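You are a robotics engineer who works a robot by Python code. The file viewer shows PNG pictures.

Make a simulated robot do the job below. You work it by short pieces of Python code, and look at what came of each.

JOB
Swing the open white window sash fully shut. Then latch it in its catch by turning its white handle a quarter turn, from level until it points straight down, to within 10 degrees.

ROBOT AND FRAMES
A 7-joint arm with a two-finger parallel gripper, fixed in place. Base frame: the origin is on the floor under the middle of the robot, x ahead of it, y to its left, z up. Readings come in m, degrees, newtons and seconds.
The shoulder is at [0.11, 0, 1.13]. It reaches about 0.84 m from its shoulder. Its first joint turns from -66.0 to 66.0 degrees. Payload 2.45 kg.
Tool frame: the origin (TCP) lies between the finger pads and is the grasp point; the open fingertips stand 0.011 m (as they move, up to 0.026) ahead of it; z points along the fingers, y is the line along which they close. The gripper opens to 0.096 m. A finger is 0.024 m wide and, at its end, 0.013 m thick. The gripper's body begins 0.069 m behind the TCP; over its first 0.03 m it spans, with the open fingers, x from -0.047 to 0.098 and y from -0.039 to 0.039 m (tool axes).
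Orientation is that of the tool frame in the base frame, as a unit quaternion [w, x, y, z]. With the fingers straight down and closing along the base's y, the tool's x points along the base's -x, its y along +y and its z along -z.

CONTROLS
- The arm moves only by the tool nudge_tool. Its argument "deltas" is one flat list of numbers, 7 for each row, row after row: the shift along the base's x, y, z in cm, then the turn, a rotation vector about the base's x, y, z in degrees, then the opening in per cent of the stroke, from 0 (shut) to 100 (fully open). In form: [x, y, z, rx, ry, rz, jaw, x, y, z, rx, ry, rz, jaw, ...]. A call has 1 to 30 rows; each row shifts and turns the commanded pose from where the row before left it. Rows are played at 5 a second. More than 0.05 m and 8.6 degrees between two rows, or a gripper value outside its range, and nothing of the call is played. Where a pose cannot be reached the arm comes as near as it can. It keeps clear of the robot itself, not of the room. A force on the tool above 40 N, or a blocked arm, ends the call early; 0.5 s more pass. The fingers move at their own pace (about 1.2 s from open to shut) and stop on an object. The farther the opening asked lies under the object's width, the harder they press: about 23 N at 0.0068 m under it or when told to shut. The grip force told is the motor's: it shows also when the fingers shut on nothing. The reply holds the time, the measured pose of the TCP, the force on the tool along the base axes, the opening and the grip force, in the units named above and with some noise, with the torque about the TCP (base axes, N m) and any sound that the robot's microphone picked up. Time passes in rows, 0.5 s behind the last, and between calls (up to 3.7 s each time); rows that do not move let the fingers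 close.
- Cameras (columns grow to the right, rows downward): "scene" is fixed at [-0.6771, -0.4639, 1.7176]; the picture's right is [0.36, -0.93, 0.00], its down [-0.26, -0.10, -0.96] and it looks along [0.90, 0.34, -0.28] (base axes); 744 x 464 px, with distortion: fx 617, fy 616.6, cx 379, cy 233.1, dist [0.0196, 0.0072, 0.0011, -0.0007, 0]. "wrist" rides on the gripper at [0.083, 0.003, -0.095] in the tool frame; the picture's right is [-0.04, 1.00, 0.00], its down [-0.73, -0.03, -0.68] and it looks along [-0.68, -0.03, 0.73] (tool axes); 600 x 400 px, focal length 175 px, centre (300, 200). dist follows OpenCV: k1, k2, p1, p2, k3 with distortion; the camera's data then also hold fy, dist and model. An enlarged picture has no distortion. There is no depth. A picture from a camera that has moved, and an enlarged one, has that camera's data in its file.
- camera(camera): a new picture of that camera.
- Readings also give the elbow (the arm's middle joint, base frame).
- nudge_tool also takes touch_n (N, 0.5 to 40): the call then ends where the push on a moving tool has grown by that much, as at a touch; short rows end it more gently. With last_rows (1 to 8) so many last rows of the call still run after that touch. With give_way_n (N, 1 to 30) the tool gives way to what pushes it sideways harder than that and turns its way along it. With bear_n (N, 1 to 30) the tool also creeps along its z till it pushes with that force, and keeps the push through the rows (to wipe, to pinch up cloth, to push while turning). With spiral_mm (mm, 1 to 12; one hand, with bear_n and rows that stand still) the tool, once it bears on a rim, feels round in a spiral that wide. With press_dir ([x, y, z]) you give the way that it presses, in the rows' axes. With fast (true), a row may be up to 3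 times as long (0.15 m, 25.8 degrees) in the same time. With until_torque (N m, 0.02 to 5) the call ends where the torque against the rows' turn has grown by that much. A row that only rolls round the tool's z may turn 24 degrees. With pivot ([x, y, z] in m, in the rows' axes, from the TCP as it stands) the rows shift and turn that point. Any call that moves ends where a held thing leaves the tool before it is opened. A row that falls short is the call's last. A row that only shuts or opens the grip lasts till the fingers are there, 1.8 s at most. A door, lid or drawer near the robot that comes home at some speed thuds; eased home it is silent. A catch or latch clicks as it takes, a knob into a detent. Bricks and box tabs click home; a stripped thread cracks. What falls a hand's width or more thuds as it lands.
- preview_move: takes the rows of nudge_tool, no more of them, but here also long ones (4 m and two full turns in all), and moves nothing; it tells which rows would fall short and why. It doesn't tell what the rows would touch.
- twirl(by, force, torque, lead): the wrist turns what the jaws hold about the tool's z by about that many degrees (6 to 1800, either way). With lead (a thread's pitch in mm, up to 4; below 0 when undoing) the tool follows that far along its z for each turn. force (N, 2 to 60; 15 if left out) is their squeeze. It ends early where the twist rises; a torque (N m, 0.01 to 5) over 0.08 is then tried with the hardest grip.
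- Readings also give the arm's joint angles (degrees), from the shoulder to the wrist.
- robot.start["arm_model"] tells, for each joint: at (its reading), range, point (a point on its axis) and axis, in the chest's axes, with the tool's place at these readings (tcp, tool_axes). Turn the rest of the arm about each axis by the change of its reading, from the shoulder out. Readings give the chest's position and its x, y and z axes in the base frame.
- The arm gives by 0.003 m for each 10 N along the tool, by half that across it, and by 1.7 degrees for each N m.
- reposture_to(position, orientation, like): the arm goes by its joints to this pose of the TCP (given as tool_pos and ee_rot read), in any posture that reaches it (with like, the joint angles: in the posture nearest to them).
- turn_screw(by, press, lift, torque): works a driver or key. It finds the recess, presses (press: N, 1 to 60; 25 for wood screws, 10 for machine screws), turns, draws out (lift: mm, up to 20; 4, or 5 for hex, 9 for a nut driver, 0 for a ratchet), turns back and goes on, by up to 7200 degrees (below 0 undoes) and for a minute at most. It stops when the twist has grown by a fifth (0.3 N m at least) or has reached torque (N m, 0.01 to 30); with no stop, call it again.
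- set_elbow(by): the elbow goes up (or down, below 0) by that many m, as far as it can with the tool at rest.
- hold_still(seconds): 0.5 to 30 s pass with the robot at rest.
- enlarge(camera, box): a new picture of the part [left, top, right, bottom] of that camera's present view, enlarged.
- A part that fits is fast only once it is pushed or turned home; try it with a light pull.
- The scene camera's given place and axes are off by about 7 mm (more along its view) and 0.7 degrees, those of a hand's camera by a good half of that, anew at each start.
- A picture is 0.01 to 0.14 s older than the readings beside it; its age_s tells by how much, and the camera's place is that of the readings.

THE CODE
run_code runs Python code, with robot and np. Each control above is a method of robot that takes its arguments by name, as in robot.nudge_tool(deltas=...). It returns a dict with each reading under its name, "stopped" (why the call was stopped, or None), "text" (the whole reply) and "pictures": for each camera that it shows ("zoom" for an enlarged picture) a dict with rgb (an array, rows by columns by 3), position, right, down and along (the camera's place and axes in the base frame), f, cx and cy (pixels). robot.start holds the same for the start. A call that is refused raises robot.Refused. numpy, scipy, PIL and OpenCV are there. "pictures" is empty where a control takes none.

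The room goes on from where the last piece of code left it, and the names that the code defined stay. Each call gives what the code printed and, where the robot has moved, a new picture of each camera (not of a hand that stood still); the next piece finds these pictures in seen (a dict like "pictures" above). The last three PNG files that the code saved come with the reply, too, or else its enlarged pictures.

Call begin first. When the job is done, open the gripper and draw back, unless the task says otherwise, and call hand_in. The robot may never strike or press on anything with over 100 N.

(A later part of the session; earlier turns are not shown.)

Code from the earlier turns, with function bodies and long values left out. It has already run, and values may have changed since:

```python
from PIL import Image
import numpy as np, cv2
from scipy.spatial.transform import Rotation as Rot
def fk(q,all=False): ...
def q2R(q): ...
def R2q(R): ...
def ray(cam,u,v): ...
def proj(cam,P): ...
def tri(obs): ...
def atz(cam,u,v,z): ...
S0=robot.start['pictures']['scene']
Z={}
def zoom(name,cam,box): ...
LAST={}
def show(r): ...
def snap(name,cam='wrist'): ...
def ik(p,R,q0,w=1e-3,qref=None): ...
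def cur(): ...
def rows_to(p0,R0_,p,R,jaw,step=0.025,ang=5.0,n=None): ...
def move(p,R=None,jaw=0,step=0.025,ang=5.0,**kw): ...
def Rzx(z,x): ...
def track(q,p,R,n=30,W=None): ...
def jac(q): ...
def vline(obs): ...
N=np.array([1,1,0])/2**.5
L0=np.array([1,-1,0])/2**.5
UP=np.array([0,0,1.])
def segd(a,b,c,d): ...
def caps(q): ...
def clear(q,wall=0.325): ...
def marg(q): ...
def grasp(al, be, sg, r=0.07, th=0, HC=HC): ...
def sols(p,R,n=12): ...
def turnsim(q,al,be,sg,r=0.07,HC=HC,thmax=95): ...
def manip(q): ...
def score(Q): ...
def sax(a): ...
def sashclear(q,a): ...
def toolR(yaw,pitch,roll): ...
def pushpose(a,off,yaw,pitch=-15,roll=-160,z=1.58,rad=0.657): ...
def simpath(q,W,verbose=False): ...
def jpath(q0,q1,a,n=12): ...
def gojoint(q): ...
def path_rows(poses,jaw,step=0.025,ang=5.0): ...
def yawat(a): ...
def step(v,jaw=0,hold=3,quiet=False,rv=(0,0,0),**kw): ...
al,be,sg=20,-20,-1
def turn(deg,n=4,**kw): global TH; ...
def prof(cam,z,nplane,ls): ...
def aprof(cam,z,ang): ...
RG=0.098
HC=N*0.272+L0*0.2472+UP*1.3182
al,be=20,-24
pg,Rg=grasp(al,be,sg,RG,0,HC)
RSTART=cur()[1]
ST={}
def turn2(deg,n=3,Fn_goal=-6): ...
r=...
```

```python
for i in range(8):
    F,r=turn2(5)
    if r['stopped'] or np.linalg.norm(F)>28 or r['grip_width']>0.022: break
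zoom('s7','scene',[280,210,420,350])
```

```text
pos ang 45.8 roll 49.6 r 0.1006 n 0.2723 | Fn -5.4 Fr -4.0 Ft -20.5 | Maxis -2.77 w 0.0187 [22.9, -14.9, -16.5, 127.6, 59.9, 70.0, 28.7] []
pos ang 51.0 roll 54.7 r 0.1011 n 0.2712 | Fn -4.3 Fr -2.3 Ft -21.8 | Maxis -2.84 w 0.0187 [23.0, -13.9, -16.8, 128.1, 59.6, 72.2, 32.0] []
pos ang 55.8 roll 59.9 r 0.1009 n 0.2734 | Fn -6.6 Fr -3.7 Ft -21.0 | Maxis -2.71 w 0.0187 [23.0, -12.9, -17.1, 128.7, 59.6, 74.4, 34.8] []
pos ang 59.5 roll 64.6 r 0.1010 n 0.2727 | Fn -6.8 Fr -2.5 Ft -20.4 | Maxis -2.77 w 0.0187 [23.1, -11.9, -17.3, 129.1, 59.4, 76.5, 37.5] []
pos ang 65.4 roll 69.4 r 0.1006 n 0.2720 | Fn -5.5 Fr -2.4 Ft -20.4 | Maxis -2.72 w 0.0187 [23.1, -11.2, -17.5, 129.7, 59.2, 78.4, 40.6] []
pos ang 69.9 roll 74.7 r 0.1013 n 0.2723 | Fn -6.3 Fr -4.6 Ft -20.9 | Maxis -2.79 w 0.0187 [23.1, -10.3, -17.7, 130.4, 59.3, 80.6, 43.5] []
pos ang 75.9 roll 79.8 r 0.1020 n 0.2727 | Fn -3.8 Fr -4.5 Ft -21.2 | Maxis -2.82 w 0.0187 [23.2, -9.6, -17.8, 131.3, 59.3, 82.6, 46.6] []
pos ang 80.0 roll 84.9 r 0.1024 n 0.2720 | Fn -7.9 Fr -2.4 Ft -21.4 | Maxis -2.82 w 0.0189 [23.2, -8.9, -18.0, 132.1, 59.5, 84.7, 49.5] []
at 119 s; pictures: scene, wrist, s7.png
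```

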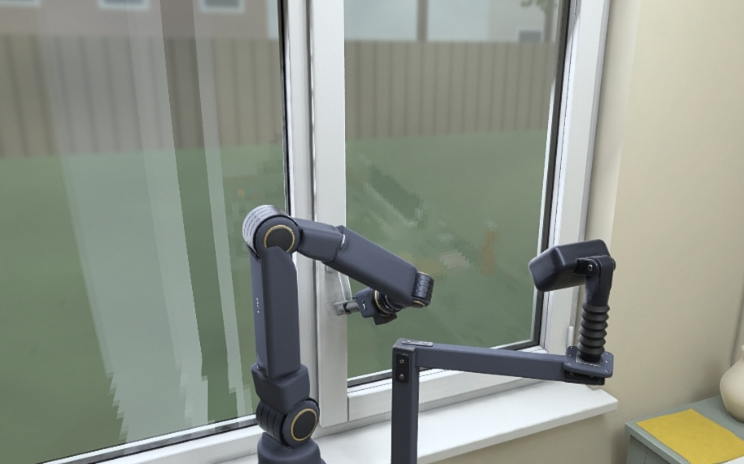

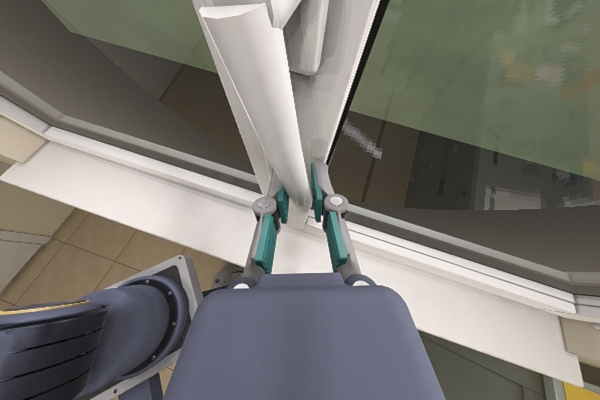

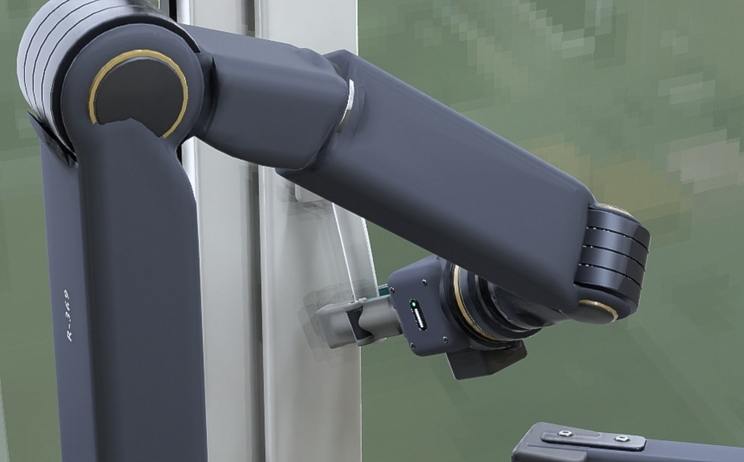

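```python
for i in range(8):
    F,r=turn2(2.0,n=2)
    if r['stopped'] or ST['Ft']<-24.5 or ST['ang']>91.0 or r['grip_width']>0.022: break
zoom('s8','scene',[280,210,420,350])
```

```text
pos ang 82.7 roll 87.0 r 0.1019 n 0.2718 | Fn -5.6 Fr -3.5 Ft -21.7 | Maxis -2.82 w 0.0189 [23.2, -8.6, -18.1, 132.7, 59.7, 85.6, 50.5] []
pos ang 83.8 roll 88.8 r 0.1031 n 0.2732 | Fn -7.6 Fr -0.2 Ft -21.6 | Maxis -2.88 w 0.0189 [23.2, -8.4, -18.2, 132.9, 59.7, 86.3, 51.6] []
pos ang 86.7 roll 91.1 r 0.1026 n 0.2729 | Fn -5.9 Fr -1.8 Ft -21.7 | Maxis -2.82 w 0.0189 [23.2, -8.2, -18.2, 133.5, 59.8, 87.2, 52.9] []
pos ang 87.6 roll 92.9 r 0.1033 n 0.2728 | Fn -4.9 Fr -2.3 Ft -22.2 | Maxis -2.90 w 0.0189 [23.2, -8.0, -18.3, 133.8, 59.9, 87.9, 54.0] []
pos ang 91.2 roll 95.3 r 0.1027 n 0.2726 | Fn -6.5 Fr -0.3 Ft -21.6 | Maxis -2.82 w 0.0185 [23.2, -8.0, -18.3, 134.6, 60.2, 88.5, 55.4] []
at 125 s; pictures: scene, wrist, s8.png
```

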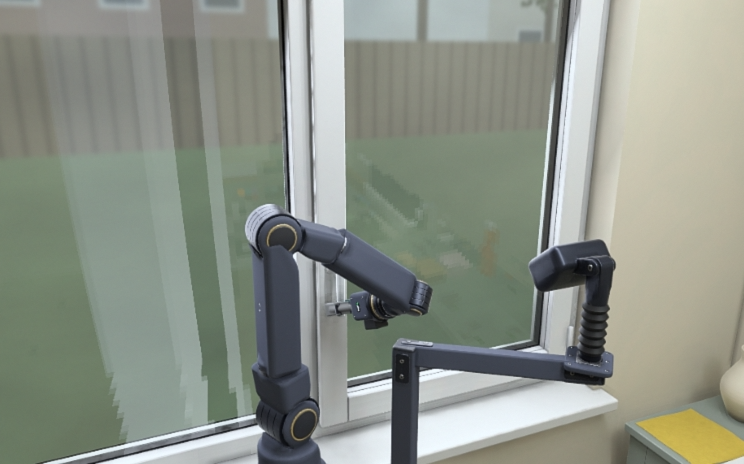

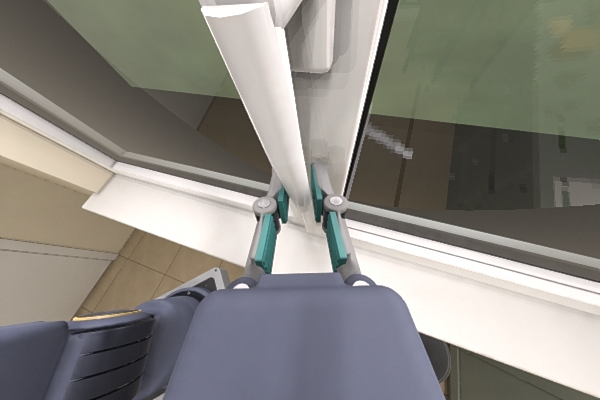

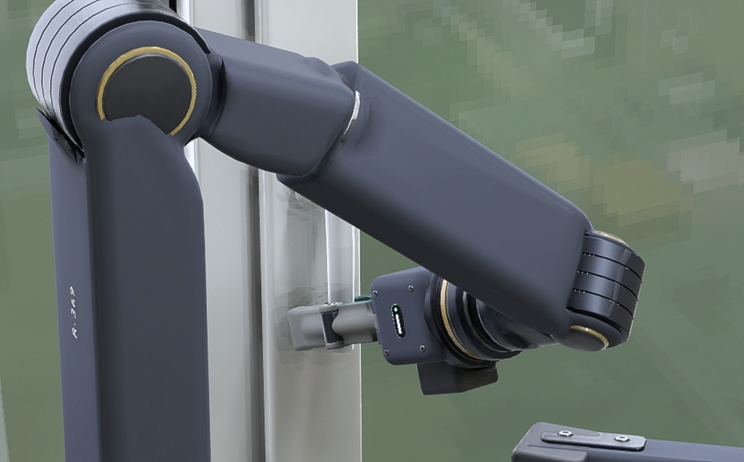

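```python
def atn(cam,u,v,n):
    o,d=ray(cam,u,v); return o+d*(n-o@N)/(d@N)
a=atn(seen['wrist'],236,11,0.271); b=atn(seen['wrist'],302,203,0.274); v=b-a
print(a@L0,a[2],b@L0,b[2],'lever angle',np.degrees(np.arctan2(-v[2],v@L0)))
for i in range(2):
    F,r=turn2(1.0,n=1)
    if r['stopped'] or ST['Ft']<-23.5: break
print(r['text'])
```

```text
0.2416332112696722 1.311508990760967 0.24383595044509143 1.1975295419307734 lever angle 88.89285348616187
pos ang 92.0 roll 96.1 r 0.1023 n 0.2729 | Fn -5.0 Fr -0.9 Ft -21.9 | Maxis -2.85 w 0.0185 [23.2, -8.0, -18.3, 134.7, 60.2, 88.8, 56.0] ['heard: thud']
pos ang 92.0 roll 96.5 r 0.1023 n 0.2730 | Fn -8.9 Fr -0.7 Ft -23.2 | Maxis -3.10 w 0.0185 [23.2, -7.9, -18.4, 134.8, 60.4, 89.0, 56.1] []
time_s: 126.7
tool_pos: [0.3653, 0.0208, 1.216]
ee_rot: [-0.333, 0.715, 0.414, 0.454]
contact_force: [10.3, -22.4, 1.5]
mean force: [10.14, -22.67, -0.15]
torque: [-0.42, -0.61, -0.1]
grip_width: 0.0185
finger_force: 23.2
joint angles: [23.2, -7.9, -18.4, 134.8, 60.4, 89.0, 56.1]
elbow: [0.0901, -0.0029, 1.4513]
joints allow a turn about the tool's z of: [110.0, -230.0]
chest position: [0.1095, -0.0, 1.1304]
chest axes: [[1.0, 0.0, -0.0003], [0.0, 1.0, 0.0006], [0.0003, -0.0006, 1.0]]
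at 127 s; pictures: scene, wrist
```

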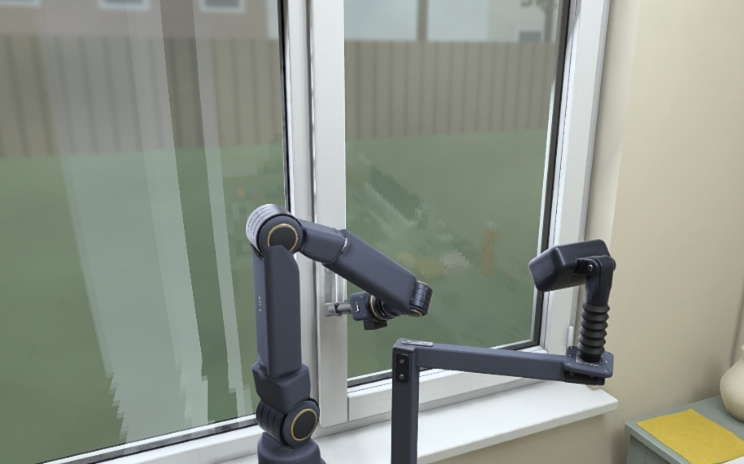

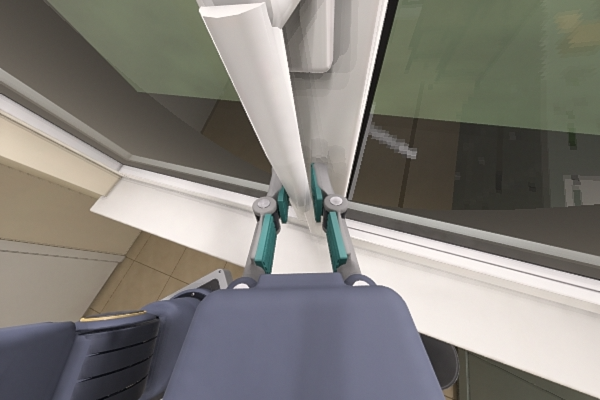

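```python
for i in range(6):
    F,r=turn2(-1.3,n=1,Fn_goal=-2)
    if ST['Ft']>-3.5: break
print('pull test')
for i in range(6):
    F,r=step(-N*0.0015)
    if F@N>8: break
print('back')
for i in range(7):
    F,r=step(N*0.0015)
    if F@N<-3: break
```

```text
pos ang 92.1 roll 95.9 r 0.1024 n 0.2731 | Fn -3.4 Fr -0.7 Ft -18.6 | Maxis -2.43 w 0.0185 [23.2, -8.0, -18.3, 134.7, 60.2, 88.8, 55.7] []
pos ang 92.0 roll 94.9 r 0.1025 n 0.2732 | Fn -4.9 Fr -1.3 Ft -13.3 | Maxis -1.84 w 0.0181 [23.1, -8.1, -18.2, 134.5, 59.9, 88.6, 55.2] []
pos ang 92.1 roll 93.8 r 0.1026 n 0.2732 | Fn -2.7 Fr -0.1 Ft -7.8 | Maxis -1.23 w 0.0176 [23.1, -8.3, -18.1, 134.4, 59.8, 88.3, 54.4] []
pos ang 92.0 roll 92.6 r 0.1027 n 0.2733 | Fn -3.6 Fr -0.2 Ft -1.2 | Maxis -0.53 w 0.0169 [23.0, -8.4, -18.0, 134.3, 59.5, 88.0, 53.5] []
pull test
n.p 0.2726 Fn 0.2 Fl 2.3 Fz 0.5 []
n.p 0.2708 Fn 0.9 Fl 2.1 Fz -0.1 []
n.p 0.2708 Fn 5.7 Fl 3.3 Fz 0.2 []
n.p 0.2708 Fn 10.9 Fl 4.5 Fz -0.1 []
back
n.p 0.2708 Fn 6.1 Fl 3.7 Fz 0.2 []
n.p 0.2708 Fn 1.8 Fl 4.1 Fz 0.2 []
n.p 0.2724 Fn -0.4 Fl 1.6 Fz -0.1 []
n.p 0.2727 Fn -3.4 Fl 1.3 Fz -0.3 []
at 138 s; pictures: scene, wrist
```

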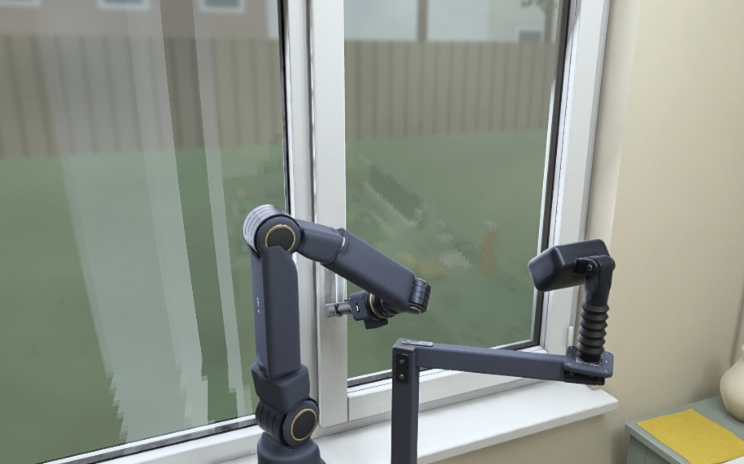

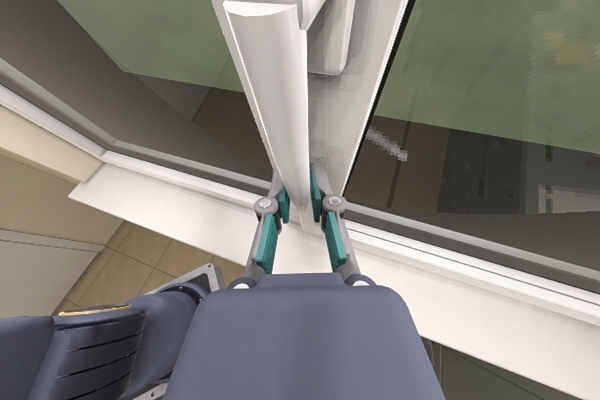

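```python
p,R=cur()
W=[(p-R[:,2]*0.05,R,135.5),(p-R[:,2]*0.08+UP*0.08,R,135.5),(N*0.19+L0*0.26+UP*1.44,R,135.5)]
qe,w=simpath(np.array(LAST['joint angles']),W,True); print(w)
r=robot.nudge_tool(deltas=[0,0,0,0,0,0,40]+[0,0,0,0,0,0,40]*2); show(r)
if w[3]>3 and w[0]>0.04:
    move(W[0][0],R,40,step=0.01,touch_n=5)
    zoom('w19','wrist',[180,20,420,240])
```

```text
[ 0.346 -0.022  1.235] [ 27.  -7. -24. 128.  54.  97.  53.] elbow [ 0.09 -0.    1.45] [(0.099, 'f2'), (0.125, 'cam'), (0.136, 'hand')] (0.101, 'fing')
[ 0.335 -0.047  1.327] [ 28. -10. -25. 112.  55. 110.  68.] elbow [0.07 0.01 1.45] [(0.095, 'hand'), (0.151, 'cam'), (0.155, 'hand')] (0.126, 'fing')
[ 0.318 -0.049  1.44 ] [ 28. -11. -26.  91.  64. 122.  88.] elbow [0.07 0.01 1.45] [(0.089, 'hand'), (0.165, 'cam'), (0.155, 'hand')] (0.14, 'fing')
[ 0.084  0.093  0.068 -6.965]
t 138.9 pos [0.3668, 0.0213, 1.2153] q [-0.315, 0.711, 0.439, 0.45] F [0.2, -0.2, 0.2] T [0.01, -0.02, -0.01] w 0.0379 ff 0.1 
  J [22.8, -8.4, -17.7, 134.0, 59.4, 87.9, 54.8] elbow [0.0868, -0.0007, 1.4533] stopped None
   ['mean force: [-0.33, -1.17, -0.4]', "joints allow a turn about the tool's z of: [120.0, -230.0]"]
at 139 s; pictures: scene, wrist
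```

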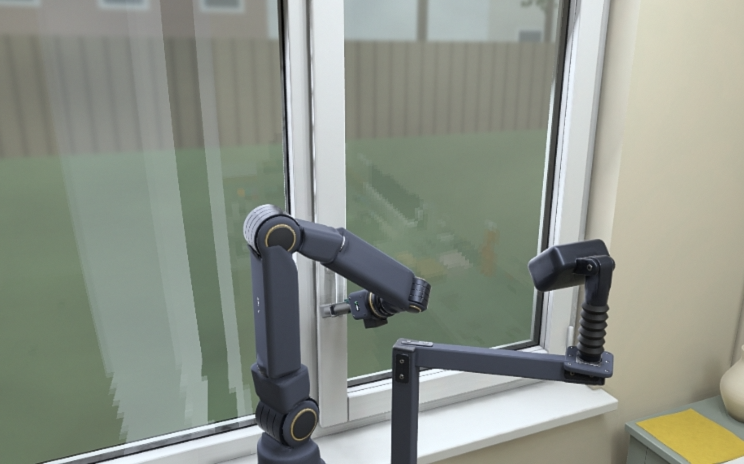

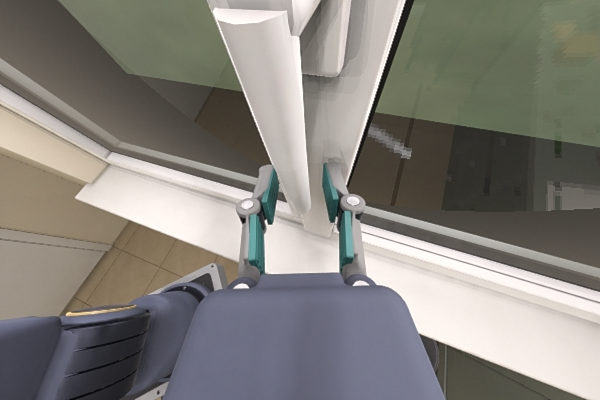

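```python
p,R=cur()
Rf=toolR(35,-8,165); pf=N*0.17+L0*0.23+UP*1.50
W=[(p-R[:,2]*0.055,R,135.5),(p-R[:,2]*0.07+UP*0.07,R,135.5),(pf,Rf,135.5)]
qe,w=simpath(np.array(LAST['joint angles']),W,True); print(w)
if w[3]>3 and w[0]>0.04:
    r=move(W[0][0],R,40,step=0.01,touch_n=5)
    if not r['stopped']:
        move(W[1][0],R,40,step=0.02)
        move(pf,Rf,100,step=0.02,ang=4)
        snap('p14'); zoom('s9','scene',[280,210,420,350])
```

```text
[ 0.347 -0.025  1.237] [ 27.  -7. -24. 127.  53.  98.  54.] elbow [ 0.09 -0.    1.45] [(0.101, 'f2'), (0.126, 'cam'), (0.138, 'hand')] (0.103, 'fing')
[ 0.341 -0.038  1.313] [ 28. -10. -24. 115.  55. 107.  68.] elbow [0.07 0.01 1.45] [(0.109, 'hand'), (0.139, 'cam'), (0.155, 'hand')] (0.115, 'fing')
[ 0.283 -0.042  1.5  ] [ 36. -32. -25. 102.  71.  99.  91.] elbow [-0.02  0.08  1.42] [(0.138, 'hand'), (0.195, 'up'), (0.196, 'hand')] (0.165, 'fing')
[0.092 0.091 0.067 8.142]
t 141.5 pos [0.3452, -0.0255, 1.2365] q [-0.315, 0.711, 0.439, 0.45] F [0.9, -0.1, 0.0] T [0.02, -0.03, 0.03] w 0.0379 ff 0.0 
  J [27.1, -7.0, -23.8, 127.9, 53.3, 97.8, 54.2] elbow [0.0924, -0.0047, 1.4548] stopped None
   ["joints allow a turn about the tool's z of: [120.0, -230.0]"]
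t 142.7 pos [0.3414, -0.0367, 1.3137] q [-0.317, 0.709, 0.438, 0.453] F [-0.3, -0.1, -0.4] T [0.03, -0.02, -0.01] w 0.0386 ff 0.0 
  J [27.3, -10.7, -23.9, 115.5, 55.1, 106.7, 67.6] elbow [0.0749, 0.0058, 1.4534] stopped None
   ["joints allow a turn about the tool's z of: [100.0, -240.0]"]
t 145.2 pos [0.2841, -0.0419, 1.4992] q [-0.114, 0.685, 0.318, 0.646] F [0.9, 0.2, -0.2] T [0.04, 0.02, 0.01] w 0.0953 ff 0.0 
  J [33.6, -33.1, -25.3, 102.3, 69.5, 96.8, 92.1] elbow [-0.0272, 0.0772, 1.4143] stopped None
   ["joints allow a turn about the tool's z of: [80.0, -330.0]"]
at 145 s; pictures: scene, wrist, p14.png, s9.png
```

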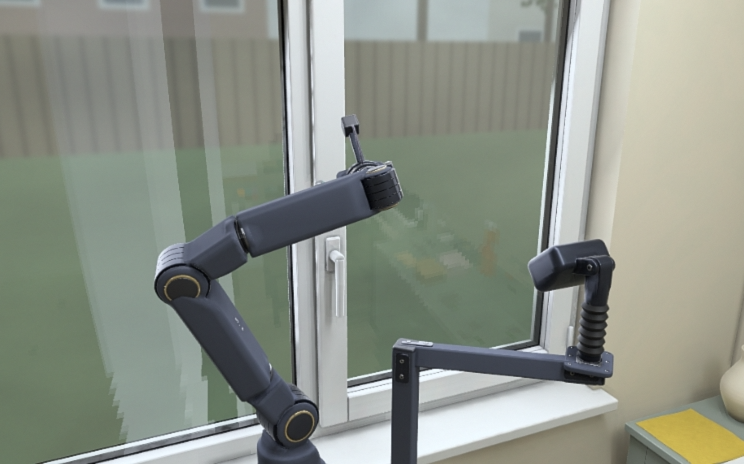

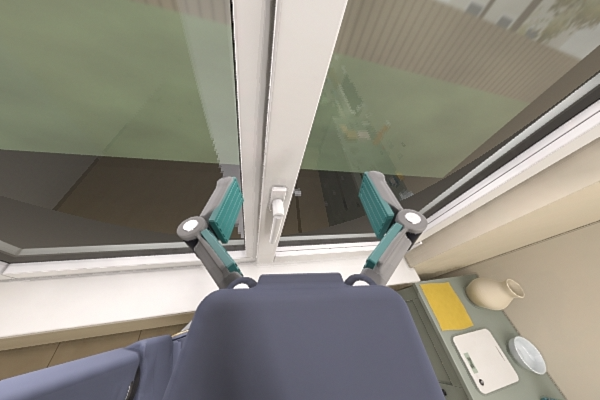

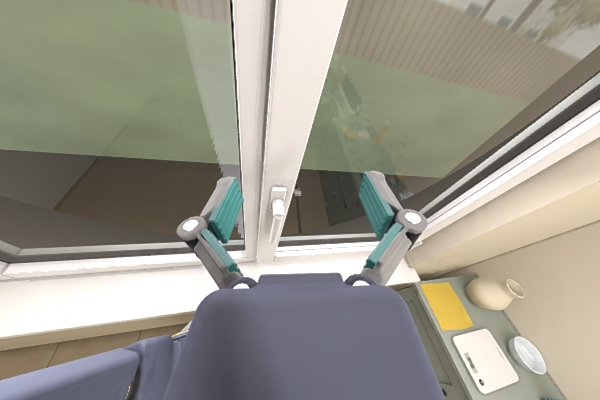

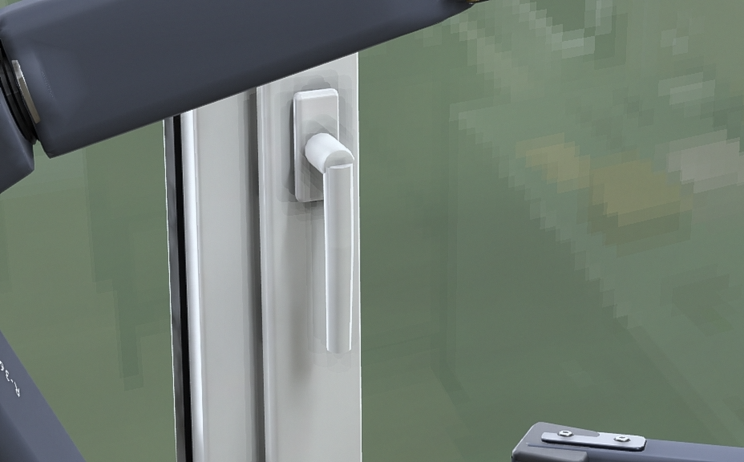

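```python
r=robot.hold_still(seconds=2); show(r)
zoom('s10','scene',[280,210,420,350])
a=atn(Z['s10'],339,163,0.270); b=atn(Z['s10'],338,350,0.274); v=b-a
print('lever angle below level',np.degrees(np.arctan2(-v[2],v@L0)))
def edge(z,row):
    g=z['rgb'].astype(float)[row-4:row+4].mean(0); x=np.abs(np.diff(g[345:375,2])); return 345+np.argmax(x)
print('stile edge column pressed home / now',edge(Z['s4'],440),edge(Z['s10'],440-66))
sc=snap('final','scene')
Image.fromarray(np.hstack([S0['rgb'][330:,560:],sc['rgb'][330:,560:]])).resize((1104,402)).save('cmp.png')
```

```text
t 147.2 pos [0.2839, -0.0421, 1.499] q [-0.114, 0.684, 0.318, 0.646] F [-0.6, -0.2, 0.3] T [0.01, 0.01, 0.02] w 0.0959 ff 0.1 
  J [33.6, -33.1, -25.4, 102.3, 69.5, 96.8, 92.0] elbow [-0.0272, 0.0772, 1.4143] stopped None
   ['mean force: [-0.15, 0.07, -0.31]']
lever angle below level 90.6594852806549
stile edge column pressed home / now 360 360
at 147 s; pictures: scene, wrist, s10.png, final.png, cmp.png
```

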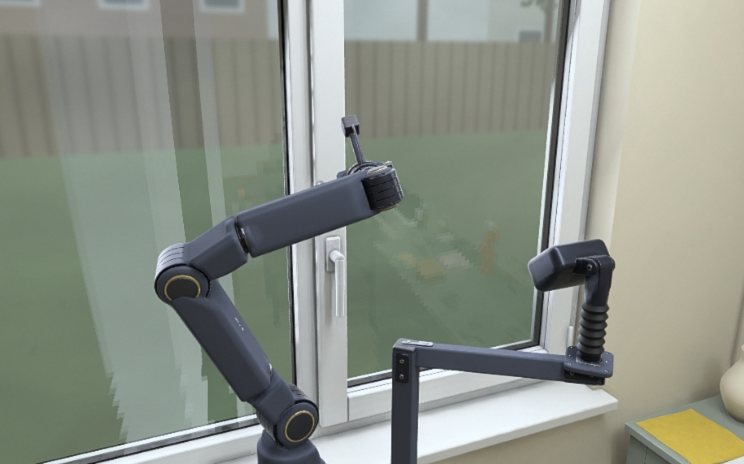

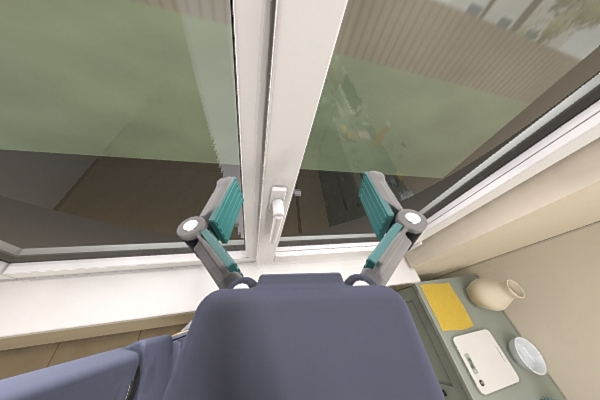

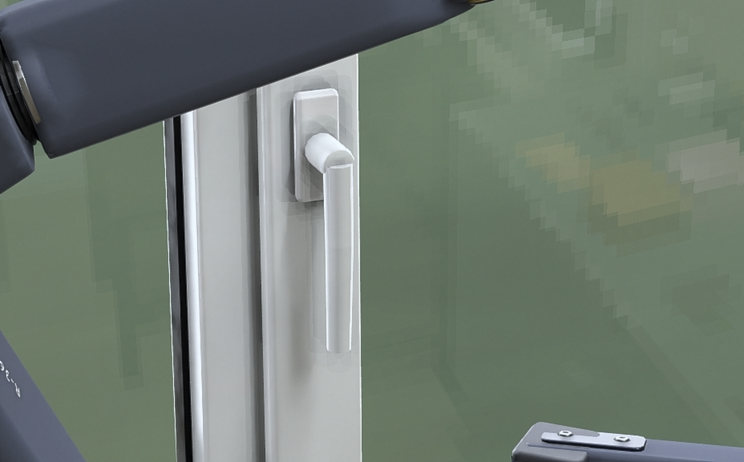

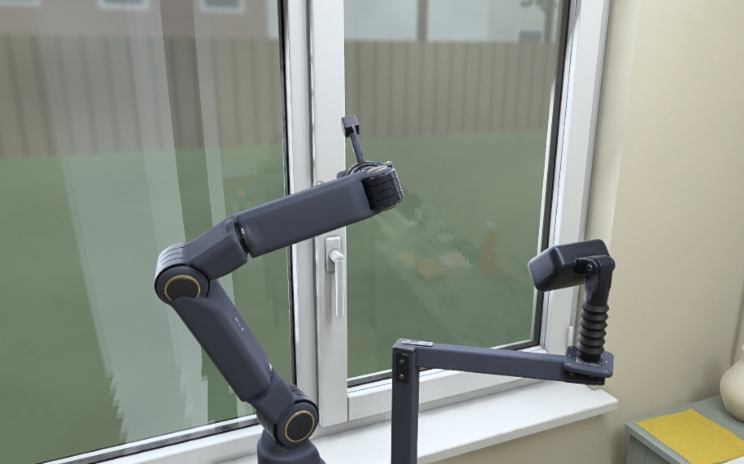

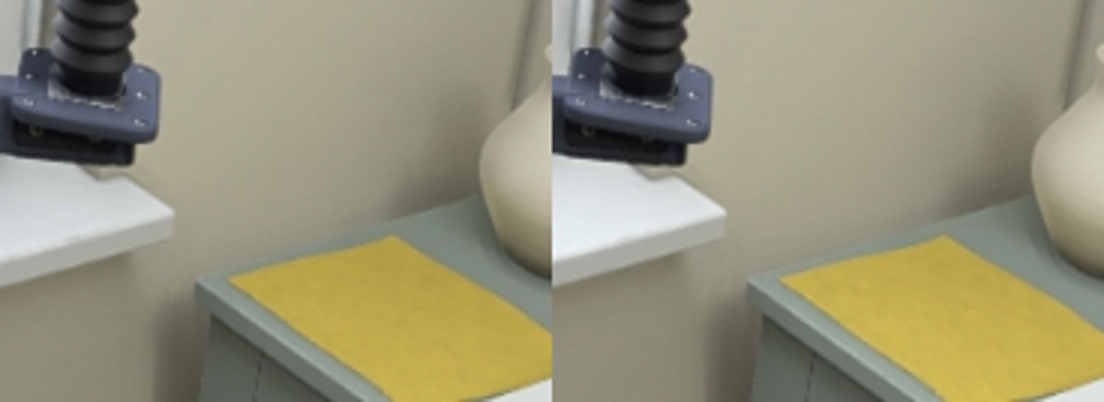

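Request:
hand_in()

```text
Handed in.
```

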